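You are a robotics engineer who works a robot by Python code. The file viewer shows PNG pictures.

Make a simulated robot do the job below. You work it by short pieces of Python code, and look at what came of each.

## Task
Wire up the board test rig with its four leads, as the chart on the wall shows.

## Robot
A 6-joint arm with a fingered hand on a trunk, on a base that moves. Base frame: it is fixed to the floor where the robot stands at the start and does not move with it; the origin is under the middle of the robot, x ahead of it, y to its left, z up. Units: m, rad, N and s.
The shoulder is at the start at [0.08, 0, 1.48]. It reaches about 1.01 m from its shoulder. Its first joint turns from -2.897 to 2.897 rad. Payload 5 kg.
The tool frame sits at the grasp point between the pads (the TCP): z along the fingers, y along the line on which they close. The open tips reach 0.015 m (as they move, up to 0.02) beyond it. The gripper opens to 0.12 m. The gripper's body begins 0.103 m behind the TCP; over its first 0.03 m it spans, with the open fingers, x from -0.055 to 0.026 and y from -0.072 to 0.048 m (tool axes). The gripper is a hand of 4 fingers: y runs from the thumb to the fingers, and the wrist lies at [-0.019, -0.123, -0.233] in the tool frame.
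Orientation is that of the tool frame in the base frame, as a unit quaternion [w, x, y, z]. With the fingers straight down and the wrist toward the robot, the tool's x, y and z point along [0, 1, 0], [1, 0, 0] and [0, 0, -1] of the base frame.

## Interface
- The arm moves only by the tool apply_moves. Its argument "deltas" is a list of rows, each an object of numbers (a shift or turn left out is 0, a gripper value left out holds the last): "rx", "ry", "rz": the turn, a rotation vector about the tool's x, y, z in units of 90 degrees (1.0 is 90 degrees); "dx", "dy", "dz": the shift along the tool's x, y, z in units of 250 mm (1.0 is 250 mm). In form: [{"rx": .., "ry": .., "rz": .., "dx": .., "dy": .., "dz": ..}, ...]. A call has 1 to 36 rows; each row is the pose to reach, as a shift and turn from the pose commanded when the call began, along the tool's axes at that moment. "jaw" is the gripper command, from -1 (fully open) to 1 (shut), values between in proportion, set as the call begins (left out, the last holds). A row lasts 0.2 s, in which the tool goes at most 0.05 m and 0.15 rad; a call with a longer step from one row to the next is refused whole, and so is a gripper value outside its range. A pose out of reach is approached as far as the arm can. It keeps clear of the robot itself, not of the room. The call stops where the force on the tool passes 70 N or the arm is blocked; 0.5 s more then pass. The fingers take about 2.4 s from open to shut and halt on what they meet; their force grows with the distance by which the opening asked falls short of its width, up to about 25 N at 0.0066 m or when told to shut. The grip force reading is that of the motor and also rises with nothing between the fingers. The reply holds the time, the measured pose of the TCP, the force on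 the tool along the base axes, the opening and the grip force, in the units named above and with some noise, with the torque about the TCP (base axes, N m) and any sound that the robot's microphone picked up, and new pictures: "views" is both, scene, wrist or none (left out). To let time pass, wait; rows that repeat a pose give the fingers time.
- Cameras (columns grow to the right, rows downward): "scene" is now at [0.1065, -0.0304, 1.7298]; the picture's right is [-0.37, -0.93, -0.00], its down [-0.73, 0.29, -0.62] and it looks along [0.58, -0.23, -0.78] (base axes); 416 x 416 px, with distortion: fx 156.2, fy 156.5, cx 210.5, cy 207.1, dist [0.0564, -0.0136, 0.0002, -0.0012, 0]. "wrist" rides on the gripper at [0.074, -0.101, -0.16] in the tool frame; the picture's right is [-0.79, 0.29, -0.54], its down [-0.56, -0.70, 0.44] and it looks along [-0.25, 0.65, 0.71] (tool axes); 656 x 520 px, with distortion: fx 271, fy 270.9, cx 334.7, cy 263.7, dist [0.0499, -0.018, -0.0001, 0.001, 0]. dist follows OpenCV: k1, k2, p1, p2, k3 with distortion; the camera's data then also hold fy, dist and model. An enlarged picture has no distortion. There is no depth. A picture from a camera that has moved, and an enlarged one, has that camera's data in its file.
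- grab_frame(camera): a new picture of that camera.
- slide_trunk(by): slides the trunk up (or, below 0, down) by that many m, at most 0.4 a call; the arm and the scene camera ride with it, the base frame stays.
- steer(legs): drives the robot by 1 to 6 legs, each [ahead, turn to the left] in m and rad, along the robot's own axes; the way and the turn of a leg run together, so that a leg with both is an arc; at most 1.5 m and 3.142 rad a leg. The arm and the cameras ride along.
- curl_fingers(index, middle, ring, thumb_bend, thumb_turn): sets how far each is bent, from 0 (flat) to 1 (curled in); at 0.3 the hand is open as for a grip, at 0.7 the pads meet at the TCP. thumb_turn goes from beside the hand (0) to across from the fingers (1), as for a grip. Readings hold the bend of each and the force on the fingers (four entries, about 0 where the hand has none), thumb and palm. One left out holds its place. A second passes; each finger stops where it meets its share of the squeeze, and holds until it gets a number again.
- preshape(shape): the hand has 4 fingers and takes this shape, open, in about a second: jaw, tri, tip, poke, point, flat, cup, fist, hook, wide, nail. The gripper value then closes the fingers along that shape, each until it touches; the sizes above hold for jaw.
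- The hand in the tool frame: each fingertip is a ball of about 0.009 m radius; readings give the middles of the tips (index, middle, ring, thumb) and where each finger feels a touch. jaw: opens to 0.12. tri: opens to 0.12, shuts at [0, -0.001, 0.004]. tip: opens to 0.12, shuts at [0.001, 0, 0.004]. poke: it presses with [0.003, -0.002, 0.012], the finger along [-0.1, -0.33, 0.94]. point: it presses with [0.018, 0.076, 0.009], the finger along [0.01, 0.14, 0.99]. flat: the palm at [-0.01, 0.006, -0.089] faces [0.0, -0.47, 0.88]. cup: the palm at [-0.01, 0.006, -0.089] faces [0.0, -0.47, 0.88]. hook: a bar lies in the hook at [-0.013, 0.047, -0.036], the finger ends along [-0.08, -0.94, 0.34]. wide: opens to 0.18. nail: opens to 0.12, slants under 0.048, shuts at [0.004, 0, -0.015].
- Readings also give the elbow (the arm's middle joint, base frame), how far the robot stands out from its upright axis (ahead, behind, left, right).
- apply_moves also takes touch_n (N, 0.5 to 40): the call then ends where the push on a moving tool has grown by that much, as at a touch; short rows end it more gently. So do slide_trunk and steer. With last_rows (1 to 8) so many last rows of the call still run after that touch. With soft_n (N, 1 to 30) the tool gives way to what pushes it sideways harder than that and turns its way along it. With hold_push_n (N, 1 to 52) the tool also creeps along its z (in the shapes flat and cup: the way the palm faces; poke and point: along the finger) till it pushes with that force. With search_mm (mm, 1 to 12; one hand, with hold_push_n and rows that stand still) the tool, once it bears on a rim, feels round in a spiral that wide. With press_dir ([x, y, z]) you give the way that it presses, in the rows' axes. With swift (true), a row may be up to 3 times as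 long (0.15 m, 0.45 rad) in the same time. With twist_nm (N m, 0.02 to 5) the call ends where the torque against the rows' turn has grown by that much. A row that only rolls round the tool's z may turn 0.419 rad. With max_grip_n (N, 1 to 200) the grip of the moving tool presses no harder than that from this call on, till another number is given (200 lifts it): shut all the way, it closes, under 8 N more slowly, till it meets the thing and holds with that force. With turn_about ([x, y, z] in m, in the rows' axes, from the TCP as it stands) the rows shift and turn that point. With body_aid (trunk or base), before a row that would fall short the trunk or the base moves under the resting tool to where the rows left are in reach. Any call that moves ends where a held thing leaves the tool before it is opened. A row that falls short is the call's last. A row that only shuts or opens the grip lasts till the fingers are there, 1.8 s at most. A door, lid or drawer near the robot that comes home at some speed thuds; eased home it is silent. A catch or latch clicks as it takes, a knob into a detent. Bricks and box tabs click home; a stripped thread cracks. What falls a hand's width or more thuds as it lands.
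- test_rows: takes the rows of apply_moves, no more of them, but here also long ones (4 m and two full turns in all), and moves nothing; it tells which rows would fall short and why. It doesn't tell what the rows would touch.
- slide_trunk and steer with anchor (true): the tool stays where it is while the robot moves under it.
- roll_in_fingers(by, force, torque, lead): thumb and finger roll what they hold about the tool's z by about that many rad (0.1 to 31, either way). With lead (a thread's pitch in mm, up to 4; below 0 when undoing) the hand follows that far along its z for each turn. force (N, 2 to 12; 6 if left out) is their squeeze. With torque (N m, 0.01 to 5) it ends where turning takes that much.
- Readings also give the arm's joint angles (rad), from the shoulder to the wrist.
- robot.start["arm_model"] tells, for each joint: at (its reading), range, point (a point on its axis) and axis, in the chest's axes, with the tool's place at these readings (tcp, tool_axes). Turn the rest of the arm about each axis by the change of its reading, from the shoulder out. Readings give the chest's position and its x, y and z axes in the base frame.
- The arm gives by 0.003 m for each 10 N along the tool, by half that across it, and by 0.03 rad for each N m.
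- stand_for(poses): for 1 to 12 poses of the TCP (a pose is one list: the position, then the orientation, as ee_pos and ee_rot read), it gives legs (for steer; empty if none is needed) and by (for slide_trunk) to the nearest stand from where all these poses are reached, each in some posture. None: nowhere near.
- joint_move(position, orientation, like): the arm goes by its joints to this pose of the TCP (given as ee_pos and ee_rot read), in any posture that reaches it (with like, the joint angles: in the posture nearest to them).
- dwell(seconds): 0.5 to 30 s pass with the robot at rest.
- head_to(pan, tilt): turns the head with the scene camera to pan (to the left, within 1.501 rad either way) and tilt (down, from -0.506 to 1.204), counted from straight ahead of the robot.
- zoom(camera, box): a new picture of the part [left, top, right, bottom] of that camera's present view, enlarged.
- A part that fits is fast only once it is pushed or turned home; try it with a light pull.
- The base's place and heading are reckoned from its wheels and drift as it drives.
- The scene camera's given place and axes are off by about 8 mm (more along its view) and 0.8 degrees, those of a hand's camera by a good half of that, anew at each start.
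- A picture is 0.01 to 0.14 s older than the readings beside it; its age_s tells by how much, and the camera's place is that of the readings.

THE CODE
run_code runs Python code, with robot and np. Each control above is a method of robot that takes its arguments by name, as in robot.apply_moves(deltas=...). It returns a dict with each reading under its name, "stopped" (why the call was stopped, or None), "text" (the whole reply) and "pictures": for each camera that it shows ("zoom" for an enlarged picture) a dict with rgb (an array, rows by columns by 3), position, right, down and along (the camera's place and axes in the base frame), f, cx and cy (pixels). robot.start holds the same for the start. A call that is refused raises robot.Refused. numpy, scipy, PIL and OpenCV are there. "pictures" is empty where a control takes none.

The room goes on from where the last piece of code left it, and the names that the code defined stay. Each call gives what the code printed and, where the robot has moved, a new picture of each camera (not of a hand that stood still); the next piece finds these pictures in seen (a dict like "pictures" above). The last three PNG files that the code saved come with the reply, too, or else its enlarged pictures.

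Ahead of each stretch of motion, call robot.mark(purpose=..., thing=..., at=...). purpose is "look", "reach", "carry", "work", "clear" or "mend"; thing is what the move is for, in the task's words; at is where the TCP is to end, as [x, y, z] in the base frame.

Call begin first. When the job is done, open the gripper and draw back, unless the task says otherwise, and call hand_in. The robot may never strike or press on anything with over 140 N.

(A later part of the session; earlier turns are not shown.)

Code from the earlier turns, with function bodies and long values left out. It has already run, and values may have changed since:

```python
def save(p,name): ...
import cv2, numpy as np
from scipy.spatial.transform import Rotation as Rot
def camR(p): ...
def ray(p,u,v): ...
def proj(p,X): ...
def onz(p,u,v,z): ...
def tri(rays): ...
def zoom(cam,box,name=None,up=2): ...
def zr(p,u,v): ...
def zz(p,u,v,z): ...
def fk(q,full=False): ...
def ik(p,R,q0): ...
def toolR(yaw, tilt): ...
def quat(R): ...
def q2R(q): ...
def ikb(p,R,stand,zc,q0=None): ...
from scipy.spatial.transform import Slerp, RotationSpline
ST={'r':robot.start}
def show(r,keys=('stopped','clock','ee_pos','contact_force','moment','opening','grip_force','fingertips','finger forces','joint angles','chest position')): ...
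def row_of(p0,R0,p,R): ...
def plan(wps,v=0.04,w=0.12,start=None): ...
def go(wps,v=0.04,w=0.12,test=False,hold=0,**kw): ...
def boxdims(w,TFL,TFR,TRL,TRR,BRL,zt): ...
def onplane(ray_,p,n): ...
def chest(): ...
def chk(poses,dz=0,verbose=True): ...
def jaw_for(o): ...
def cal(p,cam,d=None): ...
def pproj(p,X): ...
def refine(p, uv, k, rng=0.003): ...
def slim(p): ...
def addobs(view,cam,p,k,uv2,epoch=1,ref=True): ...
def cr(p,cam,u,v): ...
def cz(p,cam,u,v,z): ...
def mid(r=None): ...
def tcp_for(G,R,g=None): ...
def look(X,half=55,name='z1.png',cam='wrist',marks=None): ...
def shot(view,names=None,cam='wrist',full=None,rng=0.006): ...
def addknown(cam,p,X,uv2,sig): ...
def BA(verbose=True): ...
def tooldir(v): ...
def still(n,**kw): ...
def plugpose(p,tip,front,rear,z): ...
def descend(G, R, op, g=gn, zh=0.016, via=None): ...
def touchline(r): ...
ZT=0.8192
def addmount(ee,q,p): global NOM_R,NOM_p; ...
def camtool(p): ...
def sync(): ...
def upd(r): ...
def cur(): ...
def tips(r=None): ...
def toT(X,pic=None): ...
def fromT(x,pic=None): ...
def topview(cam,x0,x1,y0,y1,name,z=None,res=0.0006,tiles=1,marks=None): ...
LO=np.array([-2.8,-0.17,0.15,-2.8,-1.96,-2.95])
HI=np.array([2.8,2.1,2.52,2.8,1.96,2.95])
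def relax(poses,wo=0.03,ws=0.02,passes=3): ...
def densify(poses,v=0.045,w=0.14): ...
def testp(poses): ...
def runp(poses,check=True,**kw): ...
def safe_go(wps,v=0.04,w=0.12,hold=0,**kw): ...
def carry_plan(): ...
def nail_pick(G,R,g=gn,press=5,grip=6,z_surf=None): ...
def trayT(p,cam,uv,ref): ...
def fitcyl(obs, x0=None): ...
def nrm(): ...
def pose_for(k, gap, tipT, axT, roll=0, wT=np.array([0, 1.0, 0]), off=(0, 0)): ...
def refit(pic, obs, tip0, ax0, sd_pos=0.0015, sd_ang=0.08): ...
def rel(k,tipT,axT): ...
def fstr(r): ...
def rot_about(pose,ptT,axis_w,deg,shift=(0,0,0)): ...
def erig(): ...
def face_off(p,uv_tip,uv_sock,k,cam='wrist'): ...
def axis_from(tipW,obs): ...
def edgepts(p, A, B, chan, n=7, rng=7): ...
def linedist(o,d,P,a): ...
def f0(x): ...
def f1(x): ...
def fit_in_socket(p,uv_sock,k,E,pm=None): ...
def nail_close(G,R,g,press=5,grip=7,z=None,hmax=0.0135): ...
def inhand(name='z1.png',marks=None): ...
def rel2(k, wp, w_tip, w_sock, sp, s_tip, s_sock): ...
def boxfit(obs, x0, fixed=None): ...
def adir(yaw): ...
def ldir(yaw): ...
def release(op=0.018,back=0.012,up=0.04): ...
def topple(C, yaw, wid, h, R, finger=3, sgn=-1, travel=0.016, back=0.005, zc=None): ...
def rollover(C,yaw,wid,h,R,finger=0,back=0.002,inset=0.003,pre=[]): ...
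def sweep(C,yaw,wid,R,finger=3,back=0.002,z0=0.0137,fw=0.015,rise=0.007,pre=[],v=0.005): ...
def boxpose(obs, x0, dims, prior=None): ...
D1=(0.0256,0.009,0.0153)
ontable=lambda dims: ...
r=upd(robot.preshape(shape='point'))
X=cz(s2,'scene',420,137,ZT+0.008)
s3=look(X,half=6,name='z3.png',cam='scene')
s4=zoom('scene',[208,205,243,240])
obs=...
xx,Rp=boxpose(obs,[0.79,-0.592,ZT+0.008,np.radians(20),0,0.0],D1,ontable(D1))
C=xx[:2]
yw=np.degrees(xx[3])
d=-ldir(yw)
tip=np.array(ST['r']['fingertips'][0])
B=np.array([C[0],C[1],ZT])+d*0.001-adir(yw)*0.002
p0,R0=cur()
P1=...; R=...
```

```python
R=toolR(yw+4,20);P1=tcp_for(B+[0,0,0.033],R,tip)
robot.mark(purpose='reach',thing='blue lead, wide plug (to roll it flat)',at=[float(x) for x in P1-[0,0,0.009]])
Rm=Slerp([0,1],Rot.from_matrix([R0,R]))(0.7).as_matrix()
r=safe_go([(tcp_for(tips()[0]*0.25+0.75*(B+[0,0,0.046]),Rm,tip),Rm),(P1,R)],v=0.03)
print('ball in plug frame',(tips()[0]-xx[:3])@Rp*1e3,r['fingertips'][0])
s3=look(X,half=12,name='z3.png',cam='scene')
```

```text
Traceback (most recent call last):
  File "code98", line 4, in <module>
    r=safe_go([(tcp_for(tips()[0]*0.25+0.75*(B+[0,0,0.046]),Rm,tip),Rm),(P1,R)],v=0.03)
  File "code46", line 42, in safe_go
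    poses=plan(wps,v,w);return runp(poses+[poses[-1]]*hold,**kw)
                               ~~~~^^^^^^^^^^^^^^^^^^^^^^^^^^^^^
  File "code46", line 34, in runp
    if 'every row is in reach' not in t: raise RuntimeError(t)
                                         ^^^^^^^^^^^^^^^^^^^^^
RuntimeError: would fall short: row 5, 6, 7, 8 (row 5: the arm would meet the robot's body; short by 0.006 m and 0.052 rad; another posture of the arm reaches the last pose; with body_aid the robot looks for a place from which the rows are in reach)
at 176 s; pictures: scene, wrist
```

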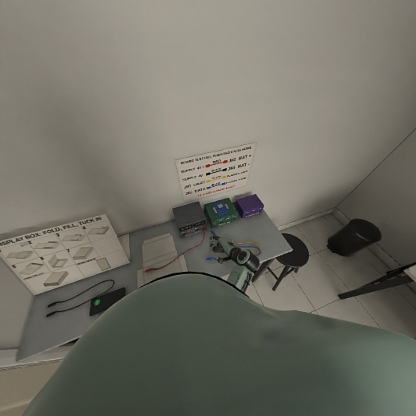

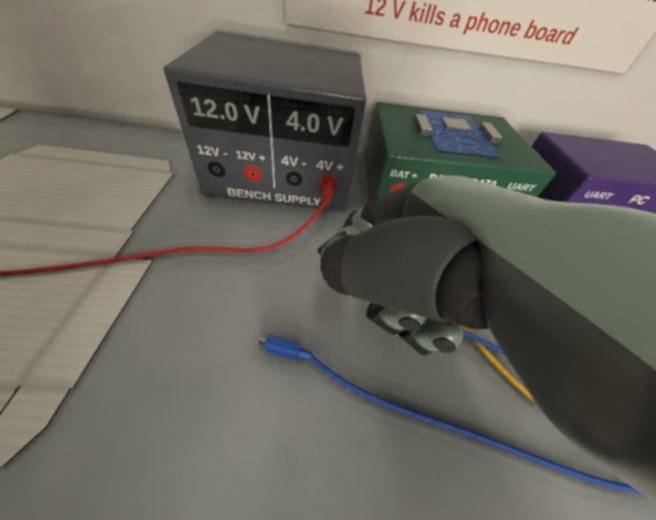

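```python
R=toolR(yw+4,14);P1=tcp_for(B+[0,0,0.033],R,tip)
robot.mark(purpose='reach',thing='blue lead, wide plug (to roll it flat)',at=[float(x) for x in P1-[0,0,0.009]])
Rm=Slerp([0,1],Rot.from_matrix([R0,R]))(0.7).as_matrix()
r=safe_go([(tcp_for(tips()[0]*0.25+0.75*(B+[0,0,0.042]),Rm,tip),Rm),(P1,R)],v=0.03)
print('ball in plug frame',(tips()[0]-xx[:3])@Rp*1e3,r['fingertips'][0])
s3=look(X,half=12,name='z3.png',cam='scene')
```

```text
ball in plug frame [-3.5602  2.7678 23.226 ] [0.0177, 0.075, 0.0]
at 178 s; pictures: scene, wrist, z3.png
```

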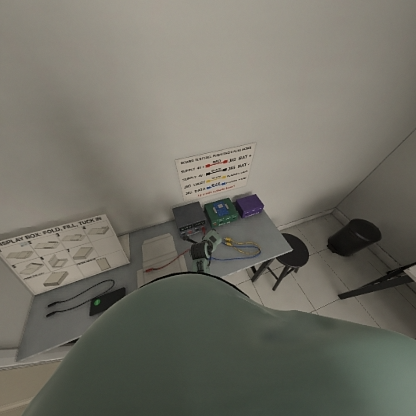

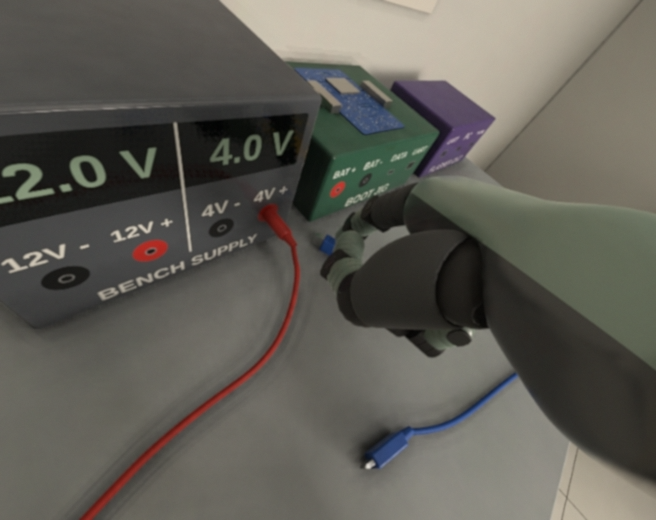

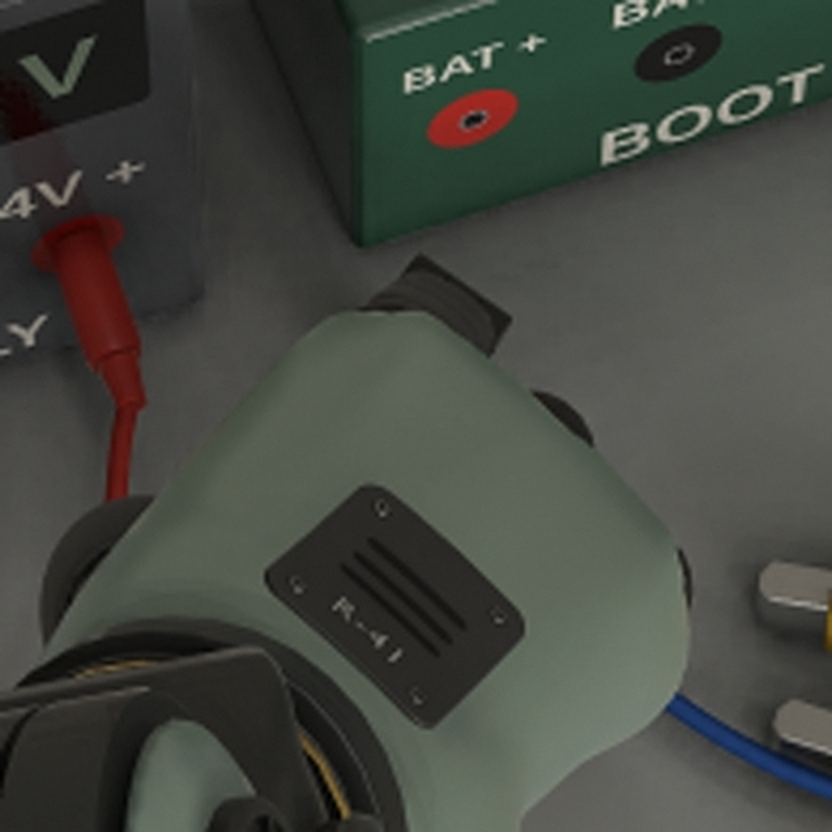

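```python
def corners(x,dims):
    R=Rot.from_euler('ZYX',[x[3],-x[4],x[5]]).as_matrix()
    return np.array([x[:3]+R@(np.array([a,b,c])*dims/2) for a in (1,-1) for b in (1,-1) for c in (1,-1)])
w1=look(xx[:3],half=35,name='z1.png',marks=list(corners(xx,np.array(D1)))+[tips()[0]])
sB=topview('scene',0.52,0.86,-0.95,-0.52,'z2.png',res=0.0004,tiles=2)
```

```text
at 178 s; pictures: z1.png, z2.png
```

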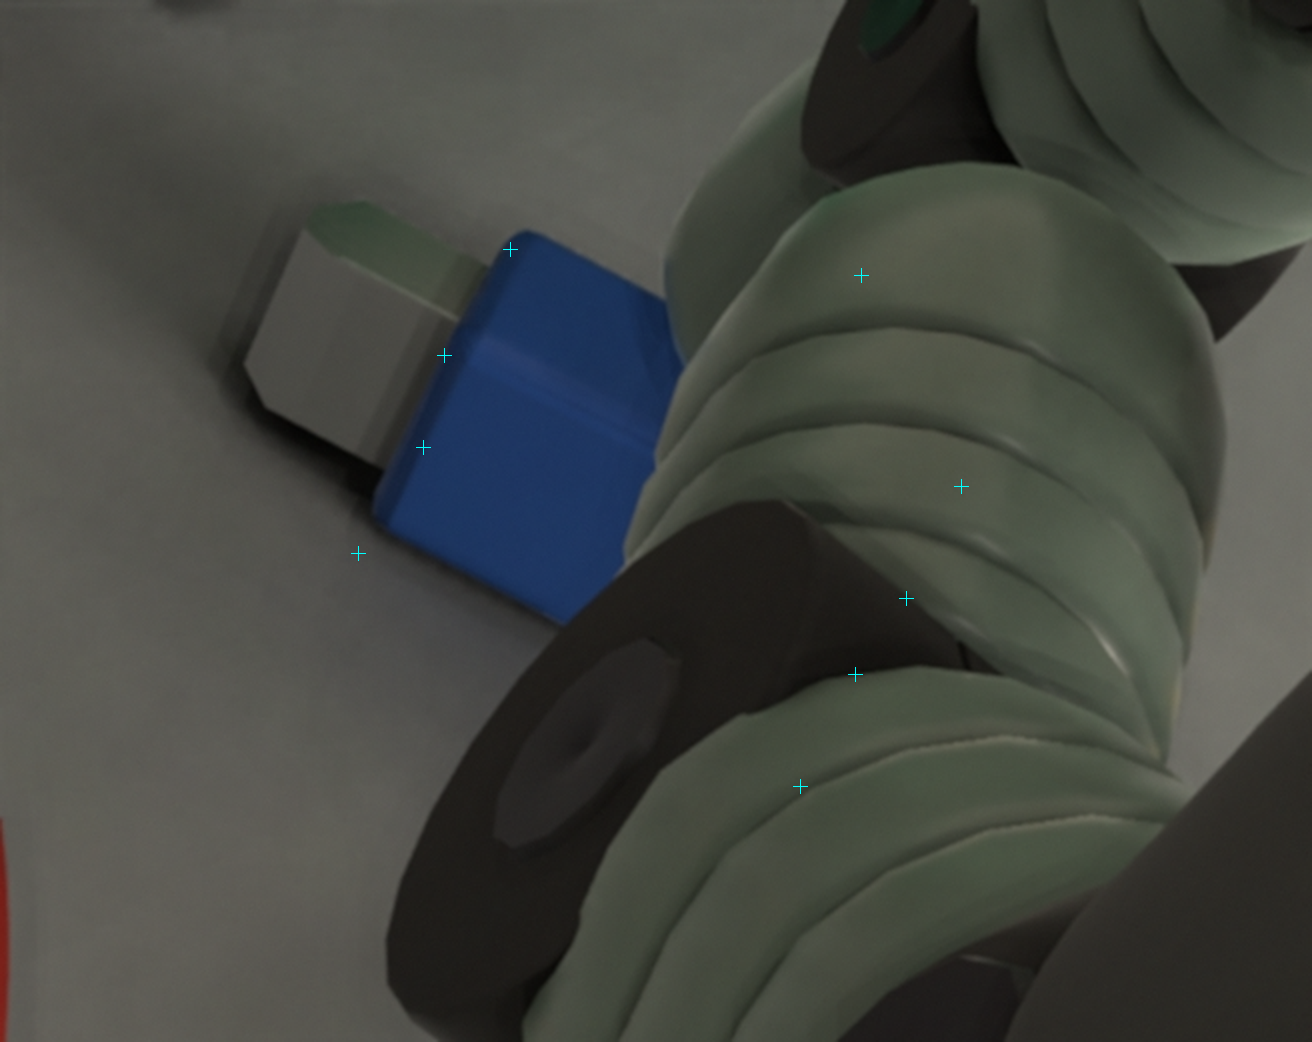

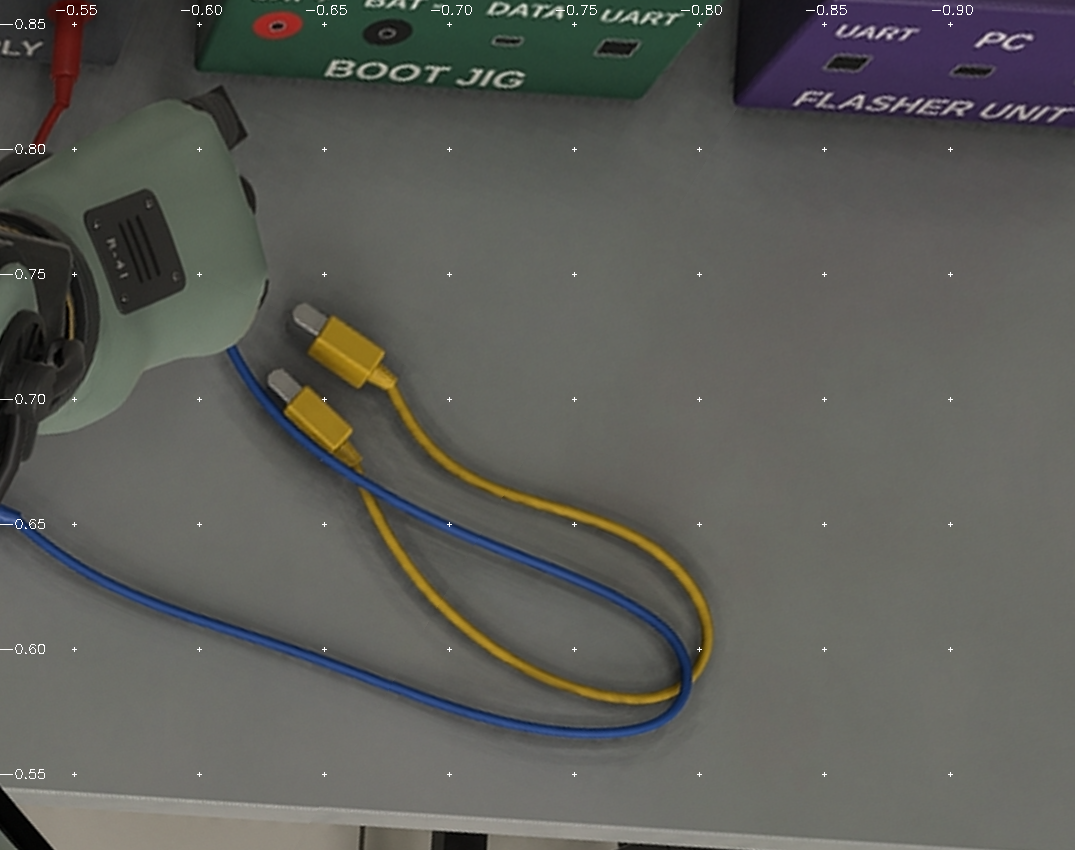

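```python
obs=[(w1,'wrist',(455,332),(1,1,1)),(w1,'wrist',(518,222),(1,-1,1)),(w1,'wrist',(366,520),(1,1,-1))]
x2,Rp2=boxpose(obs,xx,D1,lambda x,R:ontable(D1)(x,R)+[(x[3]-np.radians(22))/0.02,x[4]/0.02,x[5]/0.03])
print('ball in plug frame',(tips()[0]-x2[:3])@Rp2*1e3)
tip=np.array(ST['r']['fingertips'][0]);p0,R0=cur()
B=np.array([x2[0],x2[1],ZT])+d*0.0012-adir(yw)*0.0025
print(B,tips()[0])
robot.mark(purpose='work',thing='roll the blue wide plug onto its flat side',at=[float(x) for x in tcp_for(B+[0,0,0.023]+d*0.017,R0,tip)])
r=go([(tcp_for(B+[0,0,0.029],R0,tip),R0),(tcp_for(B+[0,0,0.020],R0,tip),R0)],v=0.0025,touch_n=2.2)
show(r,('contact_force','finger forces','fingertips','touch'));print('ball in plug frame',(tips()[0]-x2[:3])@Rp2*1e3)
w1=look(xx[:3],half=35,name='z1.png',marks=list(corners(x2,np.array(D1)))+[tips()[0]])
```

```text
centre [ 0.7912 -0.5939] z-ZT 7.7 yaw,pitch,roll [22.3 -0.3  0. ] rms 0.17
ball in plug frame [-3.3141  4.2244 23.8987]
[ 0.7894 -0.5959  0.8192] [ 0.7867 -0.5912  0.8508]
STOPPED stopped in row 7: the force on the tool changed by as much as was asked; the commanded pose now lies on the row's line, as far along as the tool got
contact_force : [-0.5, -0.6, 1.5]
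finger forces : [1.9, 0.0, 0.1, 0.1, 0.0, 0.1]
fingertips : [[0.0177, 0.075, 0.0], [-0.0118, -0.0086, -0.0678], [-0.0326, -0.0121, -0.0735], [0.0221, 0.0369, -0.0326]]
touch : [[0.0164, 0.0759, 0.0077], None, None, None]
ball in plug frame [-2.2729 -0.5102 17.3889]
at 180 s; pictures: scene, wrist, z1.png
```

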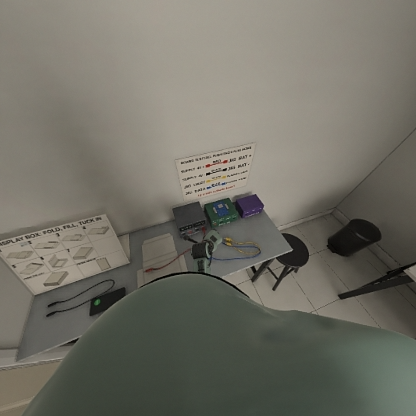

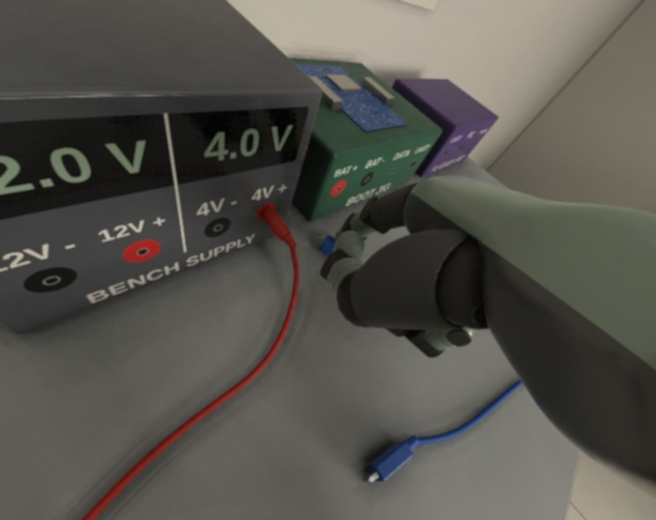

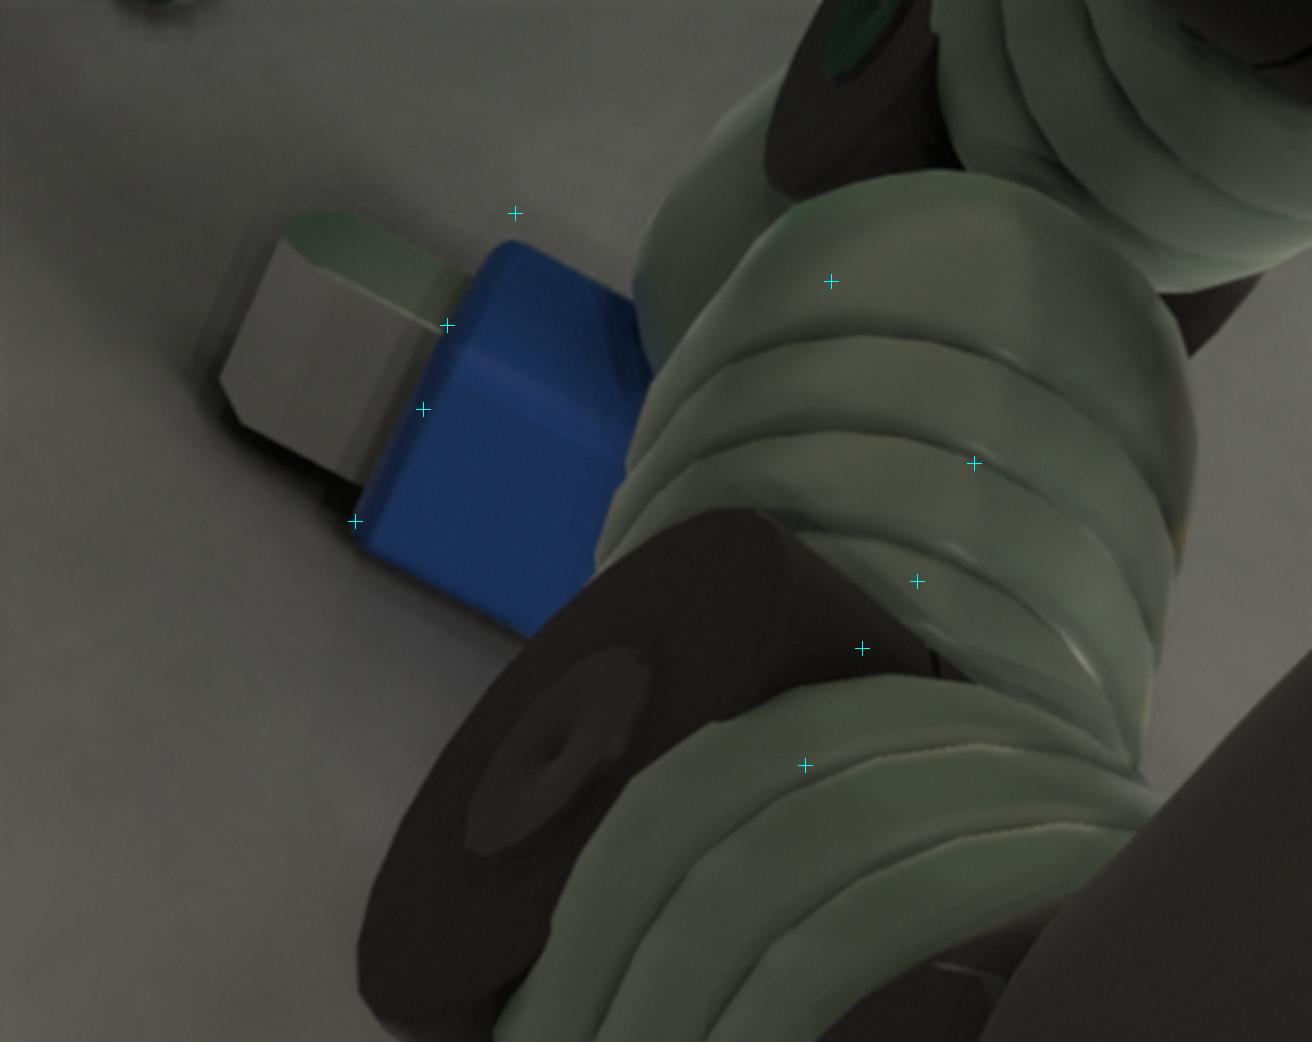

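```python
p0,R0=cur()
r=go([(p0+d*0.018,R0)],v=0.003,hold_push_n=2.5,press_dir=tooldir([0,0,-1]))
show(r,('stopped','contact_force','finger forces','fingertips','touch'));print('ball in plug frame',(tips()[0]-x2[:3])@Rp2*1e3,touchline(r))
w1=look(xx[:3]+d*0.012,half=40,name='z1.png',marks=list(corners(x2,np.array(D1)))+[tips()[0]])
sB=topview('scene',0.52,0.86,-0.95,-0.48,'z2.png',res=0.0004,tiles=2)
```

```text
stopped : None
contact_force : [0.4, -0.2, 0.3]
finger forces : [0.1, 0.1, 0.0, 0.0, 0.0, 0.0]
fingertips : [[0.0184, 0.074, 0.0001], [-0.0118, -0.0086, -0.0678], [-0.0326, -0.0121, -0.0735], [0.0221, 0.0369, -0.0326]]
touch : None
ball in plug frame [ -2.3415 -18.0019  13.3697] []
at 182 s; pictures: scene, wrist, z1.png, z2.png
```

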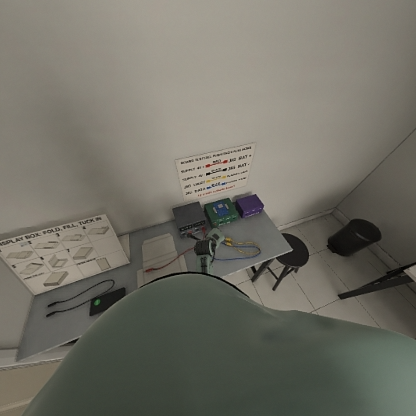

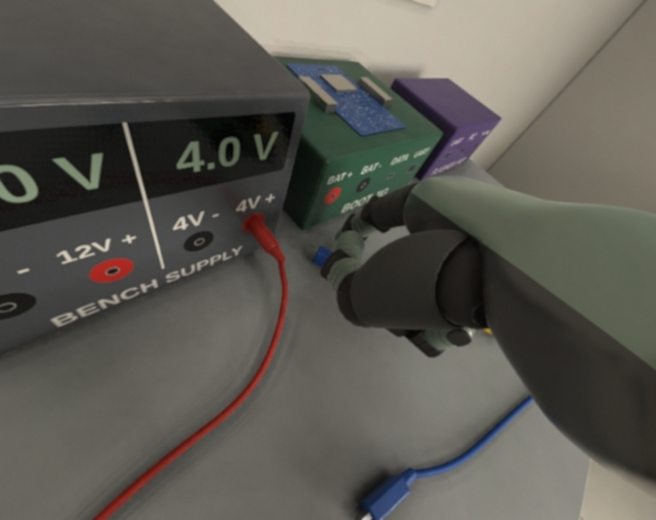

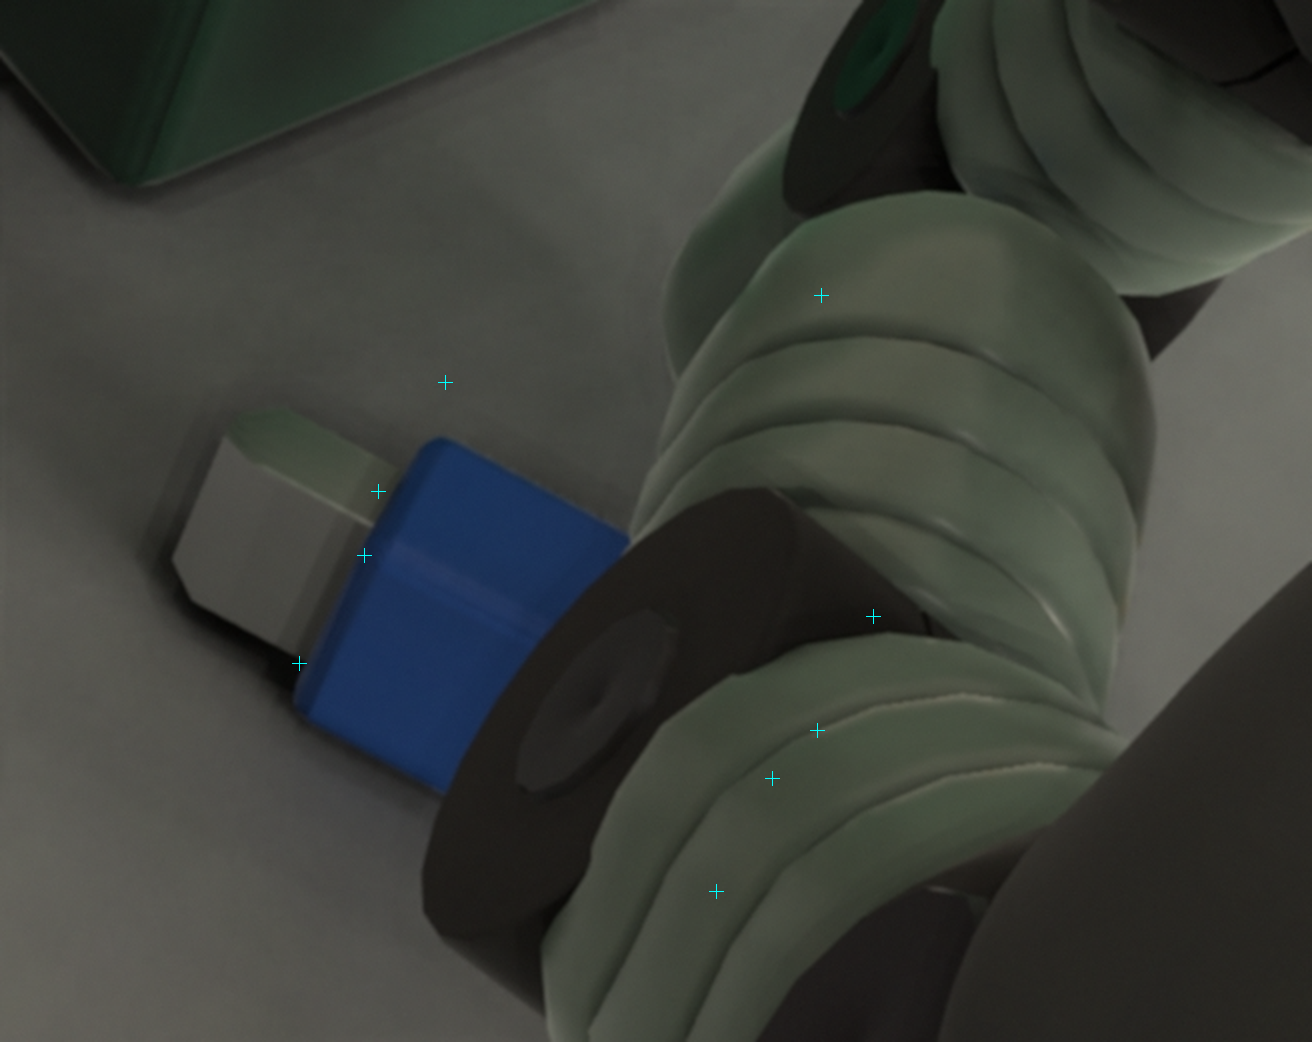

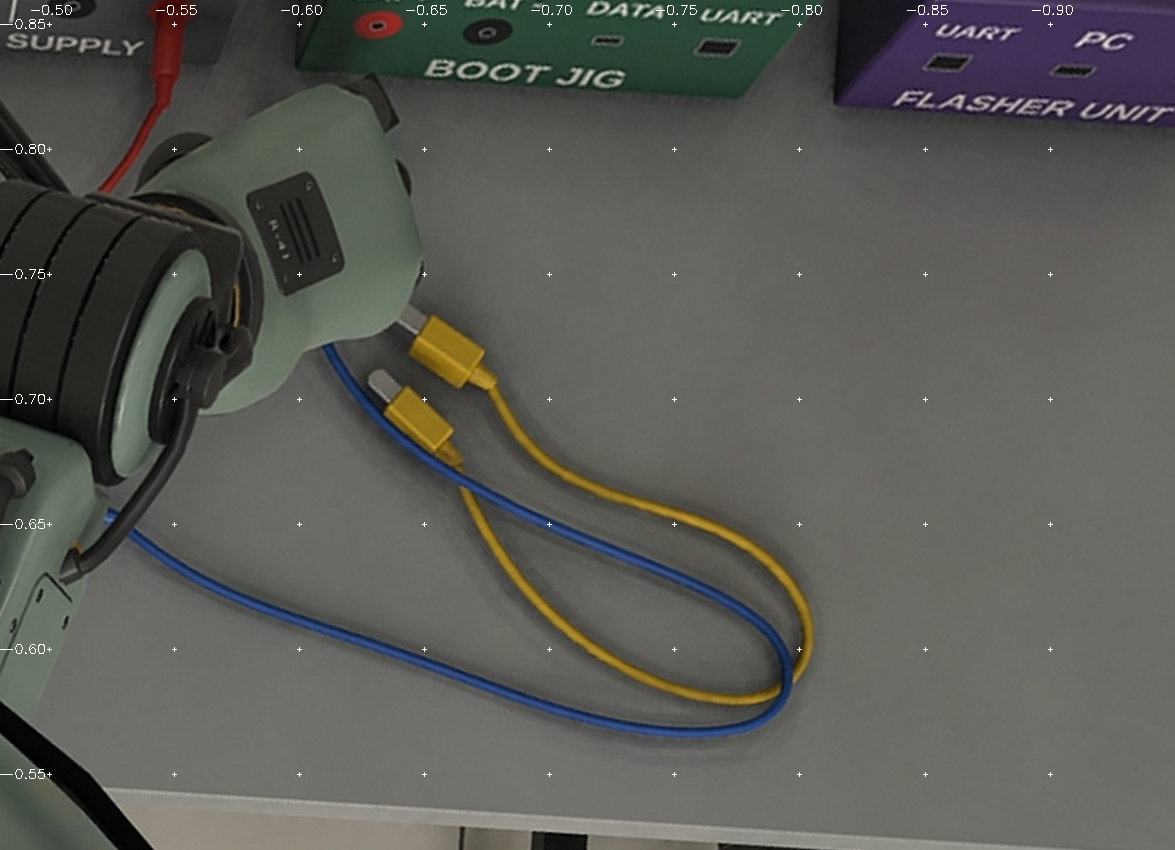

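```python
obs=[(w1,'wrist',(372,533),(1,1,1)),(w1,'wrist',(432,430),(1,-1,1)),(w1,'wrist',(288,708),(1,1,-1))]
x3,Rp3=boxpose(obs,xx,D1,lambda x,R:ontable(D1)(x,R)+[(x[3]-np.radians(23))/0.03,x[4]/0.02,x[5]/0.03])
g0=np.array([0.004,-0.0016,-0.0155])
def rolled(G,yaw,tilt,roll):
    R=Rot.from_rotvec(adir(yaw)*np.radians(roll)).as_matrix()@toolR(yaw,tilt);return tcp_for(G,R,g0),R
G=np.array([x3[0],x3[1],ZT+0.0125])-adir(23)*0.003
pre=(np.array([0.757,-0.588,0.885]),toolR(20,24))
base=[pre,rolled(G+[0,0,0.02],23,26,0),rolled(G,23,26,0),rolled(G+[-0.01,-0.01,0.05],20,26,5)]
print(testp(plan(base,v=0.03)))
for ys in (-0.72,-0.78,-0.84):
  for dz in (0,-0.12):
    ps=plan(base+[rolled([0.74,(ys-0.6)/2,ZT+0.11],8,26,45),rolled([0.745,ys,ZT+0.085],0,26,100)],v=0.04)
    print(ys,dz,end=' ');chk(ps,dz)
print(LO,HI)
```

```text
centre [ 0.7894 -0.5915] z-ZT 7.6 yaw,pitch,roll [23.1  0.   0.5] rms 0.35
every row is in reach
-0.72 0 n 21 worst 0.0183 min [ 0.37 -0.18  0.21 -0.26 -1.94  0.83] max [ 1.06  0.86  2.02  0.78 -0.93  1.01] end [ 1.06  0.85  0.21  0.78 -1.8   0.86]
-0.72 -0.12 n 21 worst 0.0559 min [ 0.37 -0.09  0.28 -0.24 -2.01  0.76] max [ 1.05  0.95  2.29  0.86 -1.28  1.2 ] end [ 1.05  0.95  0.28  0.84 -2.01  0.99]
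-0.78 0 n 21 worst 0.052 min [ 0.37 -0.18  0.21 -0.26 -1.89  0.76] max [ 1.11  0.92  2.02  0.76 -0.93  0.93] end [ 1.11  0.9   0.21  0.76 -1.79  0.88]
-0.78 -0.12 n 21 worst 0.0443 min [ 0.37 -0.09  0.21 -0.24 -2.01  0.76] max [ 1.1   1.02  2.29  0.8  -1.28  1.09] end [ 1.1   1.02  0.21  0.8  -1.97  0.96]
-0.84 0 n 21 worst 0.0873 min [ 0.37 -0.18  0.21 -0.26 -1.84  0.71] max [ 1.15  0.97  2.02  0.74 -0.93  0.89] end [ 1.15  0.93  0.21  0.74 -1.76  0.89]
-0.84 -0.12 n 21 worst 0.0451 min [ 0.37 -0.09  0.21 -0.24 -2.01  0.76] max [ 1.14  1.08  2.29  0.78 -1.28  1.01] end [ 1.14  1.06  0.21  0.78 -1.94  0.97]
[-2.8  -0.17  0.15 -2.8  -1.96 -2.95] [2.8  2.1  2.52 2.8  1.96 2.95]
at 182 s; pictures: scene, wrist
```

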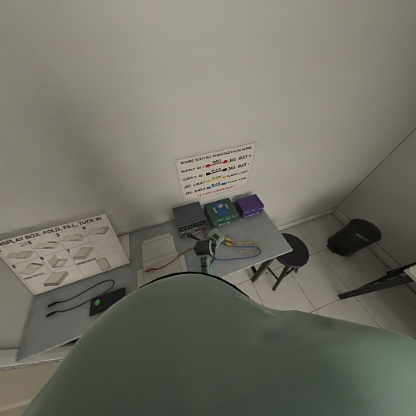

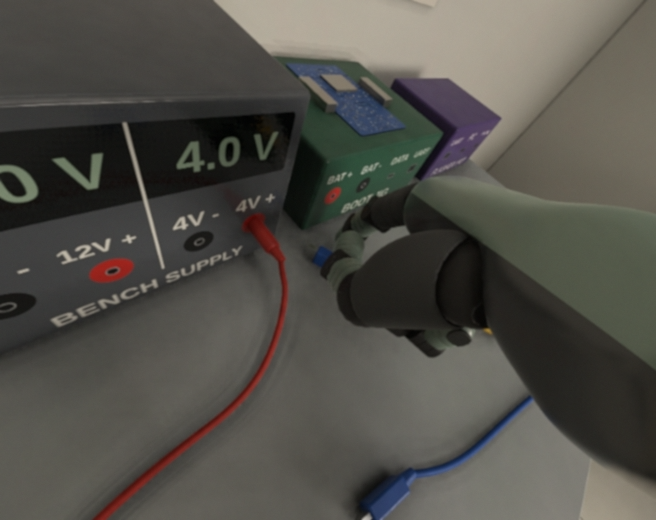

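```python
for ys in (-0.66,-0.72,-0.78):
  for ya in (0,-20,-35):
    for ro in (60,90,110):
      ps=plan(base+[rolled([0.745,(ys-0.6)/2,ZT+0.10],(20+ya)/2,26,ro/2),rolled([0.745,ys,ZT+0.08],ya,26,ro)],v=0.04)
      w_=chk(ps,0,False)
      if w_<0.002: print(ys,ya,ro,end=' ');chk(ps)
```

```text
-0.66 0 60 n 16 worst 0.0 min [ 0.37 -0.18  1.51 -0.26 -1.81  0.84] max [ 0.9   0.28  2.02  0.51 -0.92  1.09] end [ 0.9   0.28  1.51  0.51 -1.81  1.09]
-0.66 0 90 n 20 worst 0.0 min [ 0.37 -0.18  0.93 -0.26 -1.94  0.83] max [ 0.99  0.5   2.02  0.79 -0.94  1.09] end [ 0.99  0.5   0.93  0.79 -1.93  1.09]
-0.66 -20 60 n 17 worst 0.0 min [ 0.37 -0.18  1.68 -0.26 -1.69  0.85] max [ 0.89  0.15  2.02  0.48 -0.94  1.43] end [ 0.89  0.15  1.68  0.48 -1.68  1.43]
-0.66 -20 90 n 21 worst 0.0 min [ 0.37 -0.18  1.28 -0.26 -1.8   0.84] max [ 1.04  0.28  2.02  0.9  -0.94  1.39] end [ 1.04  0.28  1.28  0.9  -1.78  1.39]
-0.66 -20 110 n 23 worst 0.0 min [ 0.37 -0.18  0.88 -0.26 -1.86  0.85] max [ 1.08  0.4   2.02  1.13 -0.92  1.31] end [ 1.08  0.4   0.88  1.13 -1.83  1.31]
-0.66 -35 60 n 18 worst 0.0 min [ 0.37 -0.18  1.79 -0.26 -1.62  0.85] max [ 0.85  0.06  2.02  0.42 -0.92  1.7 ] end [ 0.85  0.06  1.79  0.42 -1.58  1.7 ]
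-0.66 -35 90 n 22 worst 0.0 min [ 0.37 -0.18  1.48 -0.26 -1.72  0.84] max [ 1.04  0.13  2.02  0.93 -0.94  1.59] end [ 1.04  0.13  1.48  0.93 -1.61  1.59]
-0.66 -35 110 n 24 worst 0.0 min [ 0.37 -0.18  1.17 -0.26 -1.78  0.85] max [ 1.1   0.2   2.02  1.22 -0.93  1.49] end [ 1.1   0.2   1.17  1.22 -1.65  1.49]
-0.72 0 60 n 16 worst 0.0 min [ 0.37 -0.18  1.31 -0.26 -1.78  0.84] max [ 0.97  0.41  2.02  0.5  -0.92  1.  ] end [ 0.97  0.41  1.31  0.5  -1.78  1.  ]
-0.72 0 90 n 20 worst 0.0 min [ 0.37 -0.18  0.46 -0.26 -1.9   0.82] max [ 1.04  0.76  2.02  0.73 -0.94  0.99] end [ 1.04  0.76  0.46  0.73 -1.81  0.89]
-0.72 -20 60 n 17 worst 0.0 min [ 0.37 -0.18  1.52 -0.26 -1.69  0.84] max [ 0.97  0.27  2.02  0.49 -0.94  1.34] end [ 0.97  0.27  1.52  0.49 -1.68  1.34]
-0.72 -20 90 n 21 worst 0.0 min [ 0.37 -0.18  1.04 -0.26 -1.8   0.84] max [ 1.09  0.44  2.02  0.88 -0.94  1.29] end [ 1.09  0.44  1.04  0.88 -1.77  1.29]
-0.72 -20 110 n 23 worst 0.0 min [ 0.37 -0.18  0.31 -0.26 -1.85  0.84] max [ 1.13  0.71  2.02  1.06 -0.92  1.21] end [ 1.13  0.71  0.31  1.06 -1.75  1.06]
-0.72 -35 60 n 18 worst 0.0 min [ 0.37 -0.18  1.65 -0.26 -1.62  0.85] max [ 0.94  0.17  2.02  0.44 -0.92  1.61] end [ 0.94  0.17  1.65  0.44 -1.58  1.61]
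-0.72 -35 90 n 22 worst 0.0 min [ 0.37 -0.18  1.29 -0.26 -1.72  0.84] max [ 1.1   0.27  2.02  0.92 -0.94  1.52] end [ 1.1   0.27  1.29  0.92 -1.63  1.52]
-0.72 -35 110 n 24 worst 0.0 min [ 0.37 -0.18  0.92 -0.26 -1.78  0.85] max [ 1.15  0.37  2.02  1.2  -0.93  1.4 ] end [ 1.15  0.37  0.92  1.2  -1.67  1.4 ]
-0.78 0 60 n 16 worst 0.0 min [ 0.37 -0.18  1.06 -0.26 -1.74  0.81] max [ 1.02  0.56  2.02  0.49 -0.92  0.91] end [ 1.02  0.56  1.06  0.49 -1.72  0.91]
-0.78 -20 60 n 17 worst 0.0 min [ 0.37 -0.18  1.32 -0.26 -1.66  0.84] max [ 1.03  0.4   2.02  0.49 -0.94  1.26] end [ 1.03  0.4   1.32  0.49 -1.65  1.26]
-0.78 -20 90 n 21 worst 0.0 min [ 0.37 -0.18  0.66 -0.26 -1.78  0.84] max [ 1.13  0.65  2.02  0.85 -0.94  1.17] end [ 1.13  0.65  0.66  0.85 -1.7   1.14]
-0.78 -35 60 n 18 worst 0.0 min [ 0.37 -0.18  1.47 -0.26 -1.61  0.85] max [ 1.    0.3   2.02  0.45 -0.92  1.53] end [ 1.    0.3   1.47  0.45 -1.57  1.53]
-0.78 -35 90 n 22 worst 0.0 min [ 0.37 -0.18  1.05 -0.26 -1.72  0.84] max [ 1.15  0.43  2.02  0.92 -0.94  1.42] end [ 1.15  0.43  1.05  0.92 -1.61  1.42]
-0.78 -35 110 n 24 worst 0.0 min [ 0.37 -0.18  0.46 -0.26 -1.78  0.85] max [ 1.19  0.64  2.02  1.17 -0.93  1.29] end [ 1.19  0.64  0.46  1.17 -1.63  1.2 ]
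at 182 s; pictures: none, as the robot has not moved
```

```python
p0,R0=cur()
robot.mark(purpose='reach',thing='blue lead, wide plug',at=[float(x) for x in rolled(G,23,26,0)[0]])
r=safe_go([(p0+[0,-0.004,0.022],R0),pre],v=0.03)
r=upd(robot.preshape(shape='nail'));print(tips(),r['finger forces'])
w1=look(x3[:3],half=55,name='z1.png',marks=list(corners(x3,np.array(D1))))
```

```text
[[ 0.781  -0.6496  0.8824]
 [ 0.7228 -0.5937  0.9329]
 [ 0.7    -0.5984  0.9338]
 [ 0.7367 -0.5259  0.8832]] [0.0, 0.0, 0.0, 0.0, 0.0, 0.1]
at 185 s; pictures: scene, wrist, z1.png
```

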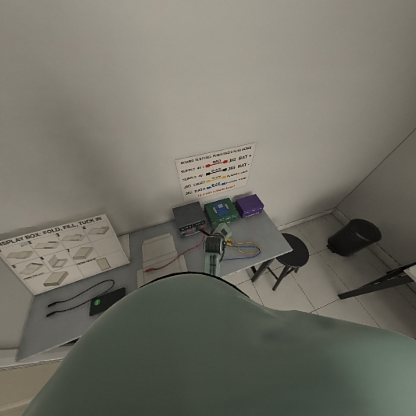

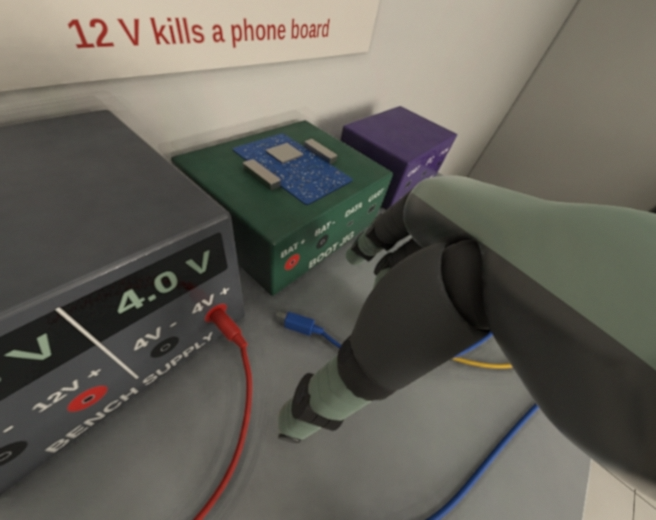

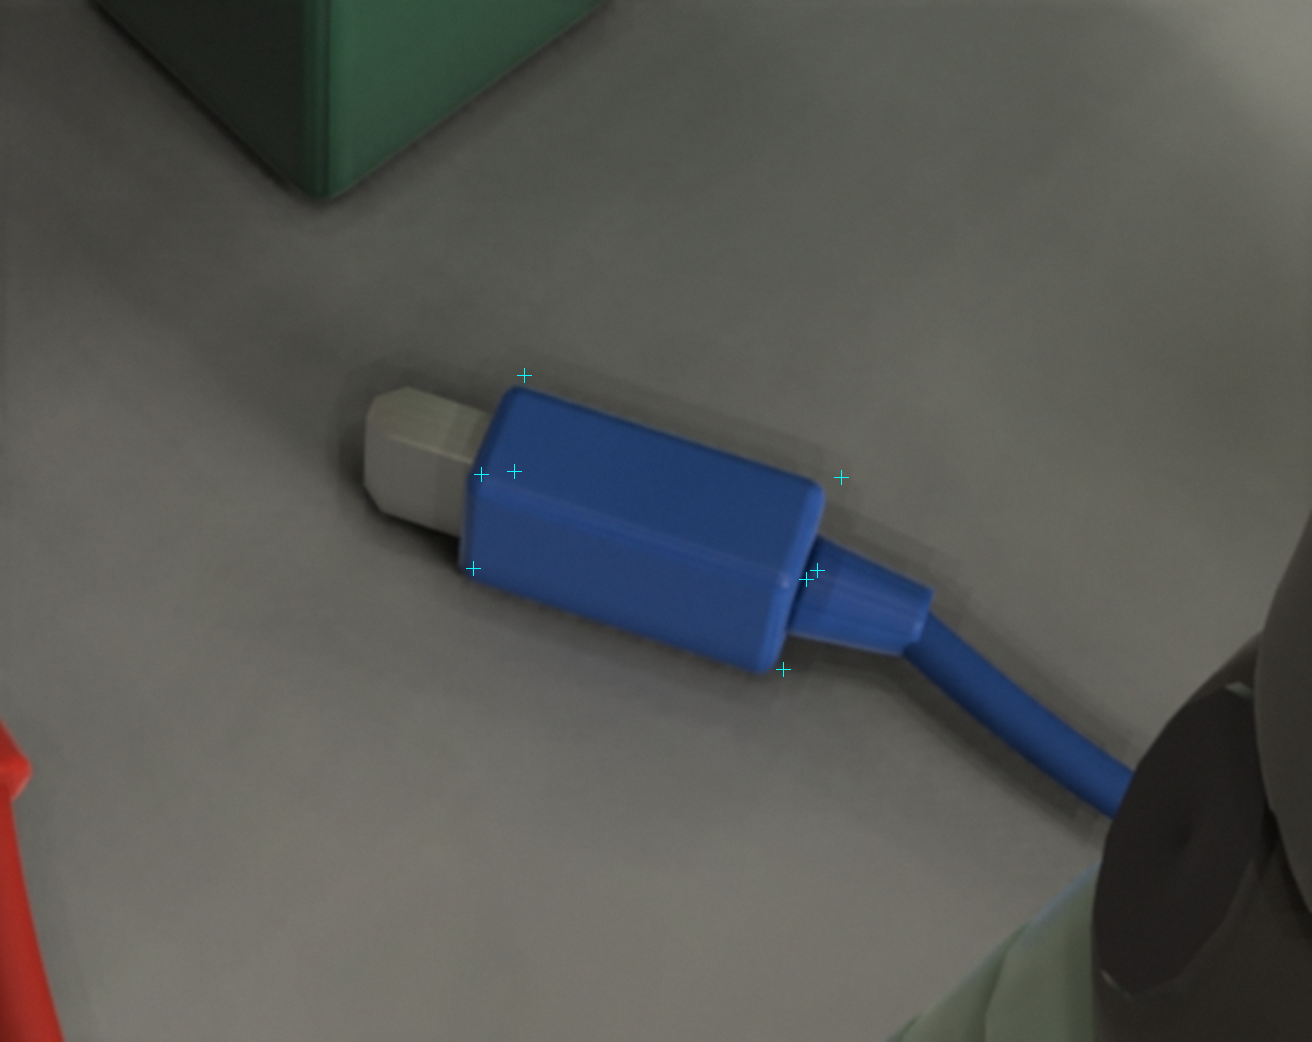

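```python
obs=[(w1,'wrist',(468,480),(1,1,1)),(w1,'wrist',(513,382),(1,-1,1)),(w1,'wrist',(829,484),(-1,-1,1)),(w1,'wrist',(793,584),(-1,1,1)),(w1,'wrist',(457,574),(1,1,-1)),(w1,'wrist',(770,678),(-1,1,-1))]
x3,Rp3=boxpose(obs,x3,D1,ontable(D1));yw=np.degrees(x3[3])
G=np.array([x3[0],x3[1],ZT])-adir(yw)*0.005;R=toolR(yw,26)
ps=plan([rolled(G+[-0.004,0,0.056],yw,26,0)],v=0.0045)
ps+=plan([rolled(G+[0,0,0.035],yw,26,0),rolled(G+[0,0,0.019],yw,26,0)],v=0.012,start=ps[-1]);print(len(ps))
r=runp(ps,jaw=jaw_for(0.022));show(r,('opening','finger forces','contact_force'));print((tips()[[0,3]]-x3[:3])@Rp3*1e3)
w1=inhand('z1.png')
```

```text
centre [ 0.7897 -0.5903] z-ZT 7.8 yaw,pitch,roll [23.1  0.3  1.2] rms 0.22
15
opening : 0.0236
finger forces : [0.0, 0.1, 0.0, 0.1, 0.0, 0.1]
contact_force : [0.8, 0.0, 0.9]
[[ -5.9429 -23.8209  10.6794]
 [ -7.1219  17.4073  11.7579]]
at 190 s; pictures: scene, wrist, z1.png
```

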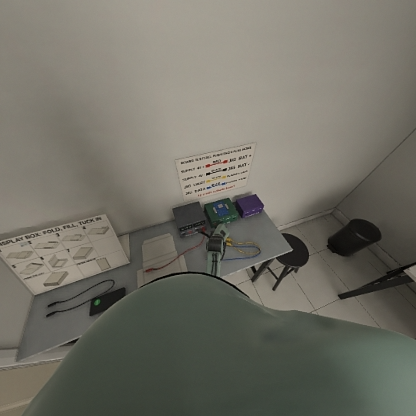

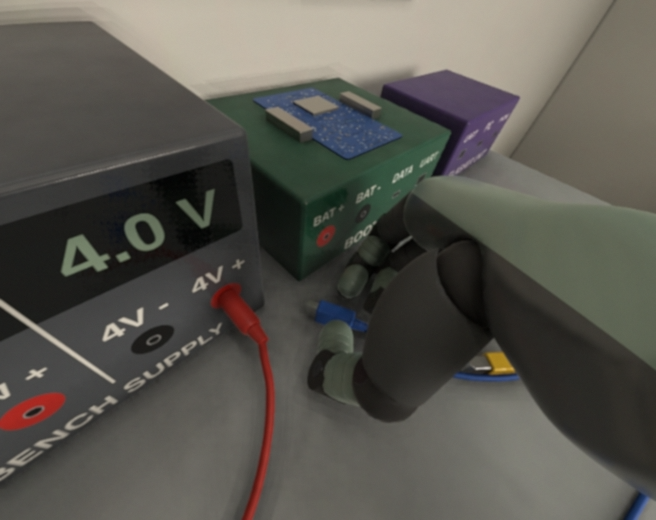

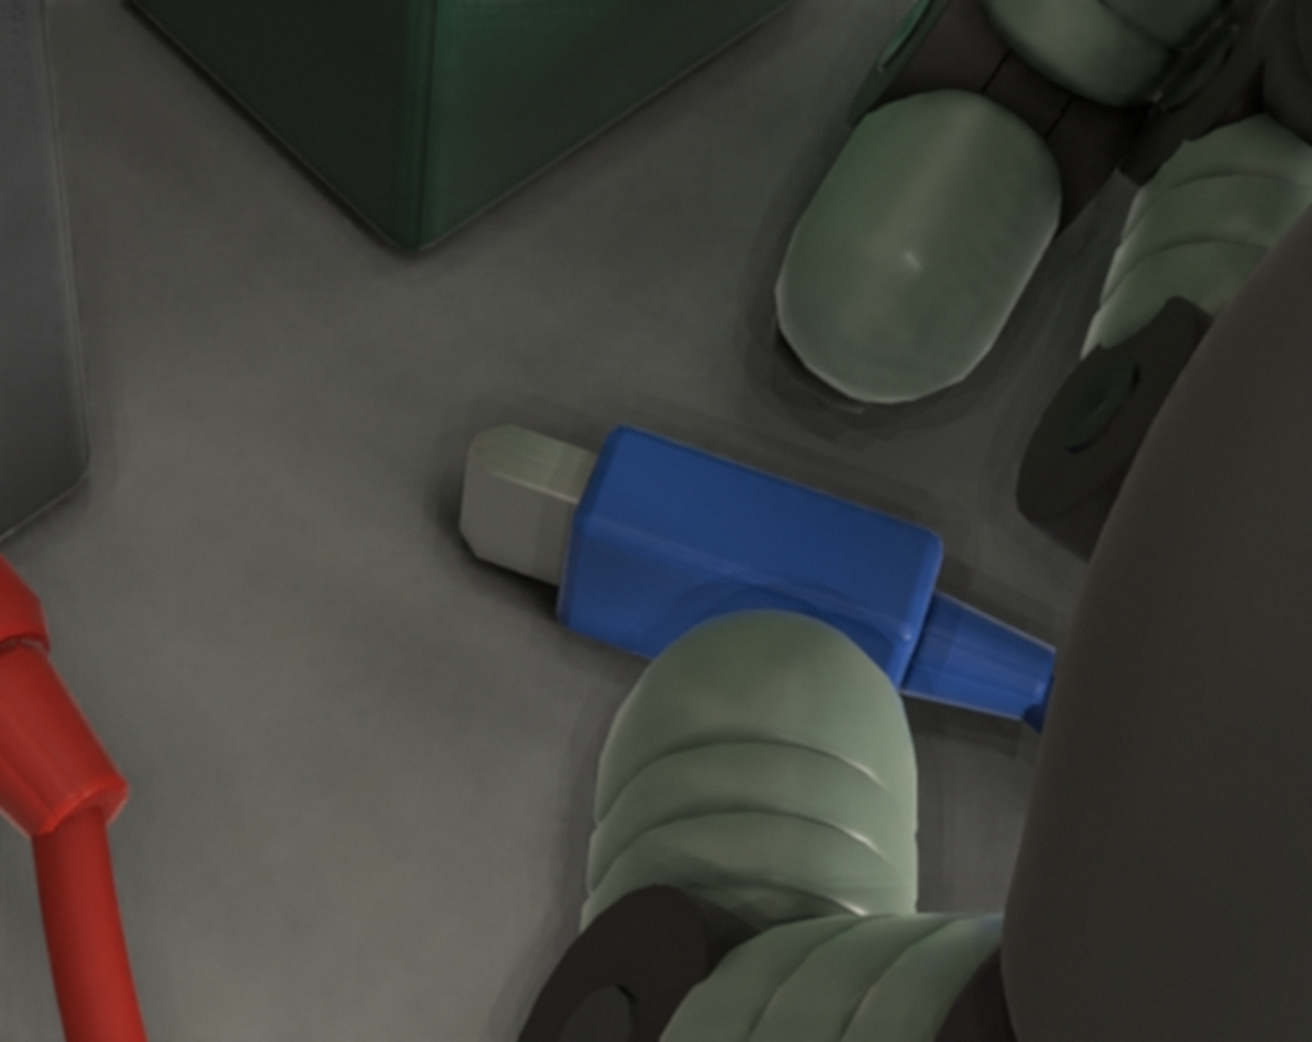

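```python
G=np.array([x3[0],x3[1],ZT])-adir(yw)*0.004+ldir(yw)*0.001
r=nail_close(G,R,g0,press=3,grip=6,hmax=0.0145)
w1=inhand('z1.png')
```

```text
STOPPED stopped in row 7: the force on the tool changed by as much as was asked; the commanded pose now lies on the row's line, as far along as the tool got
touch [-0.2, 0.2, 0.6] [0.01, -0.02, 0.0] [0.0, 0.0, 0.0, 0.0, 0.3, 0.0] [0.8308 0.8324] ['touch: [-, -, -, [-0.0033, -0.0238, -0.007]]']
press [-0.6, 0.8, 4.9] [0.1, 0.0, 0.0, 0.0, 4.6, 0.1] [0.8312 0.8309]
opening : 0.0053
grip_force : 6.2
finger forces : [4.6, 0.0, 0.0, 0.0, 7.7, 0.0]
fingertips : [[0.0057, 0.01, -0.0144], [-0.0116, -0.0029, -0.0684], [-0.0332, -0.0048, -0.0776], [0.0029, -0.0152, -0.0167]]
contact_force : [-0.5, 0.6, 3.7]
[0.8304 0.831 ] ['mean force: [-0.36, 0.23, 3.19]', 'touch: [[0.0036, 0.0023, -0.0145], -, -, [0.002, -0.0103, -0.0131]]']
at 195 s; pictures: scene, wrist, z1.png
```

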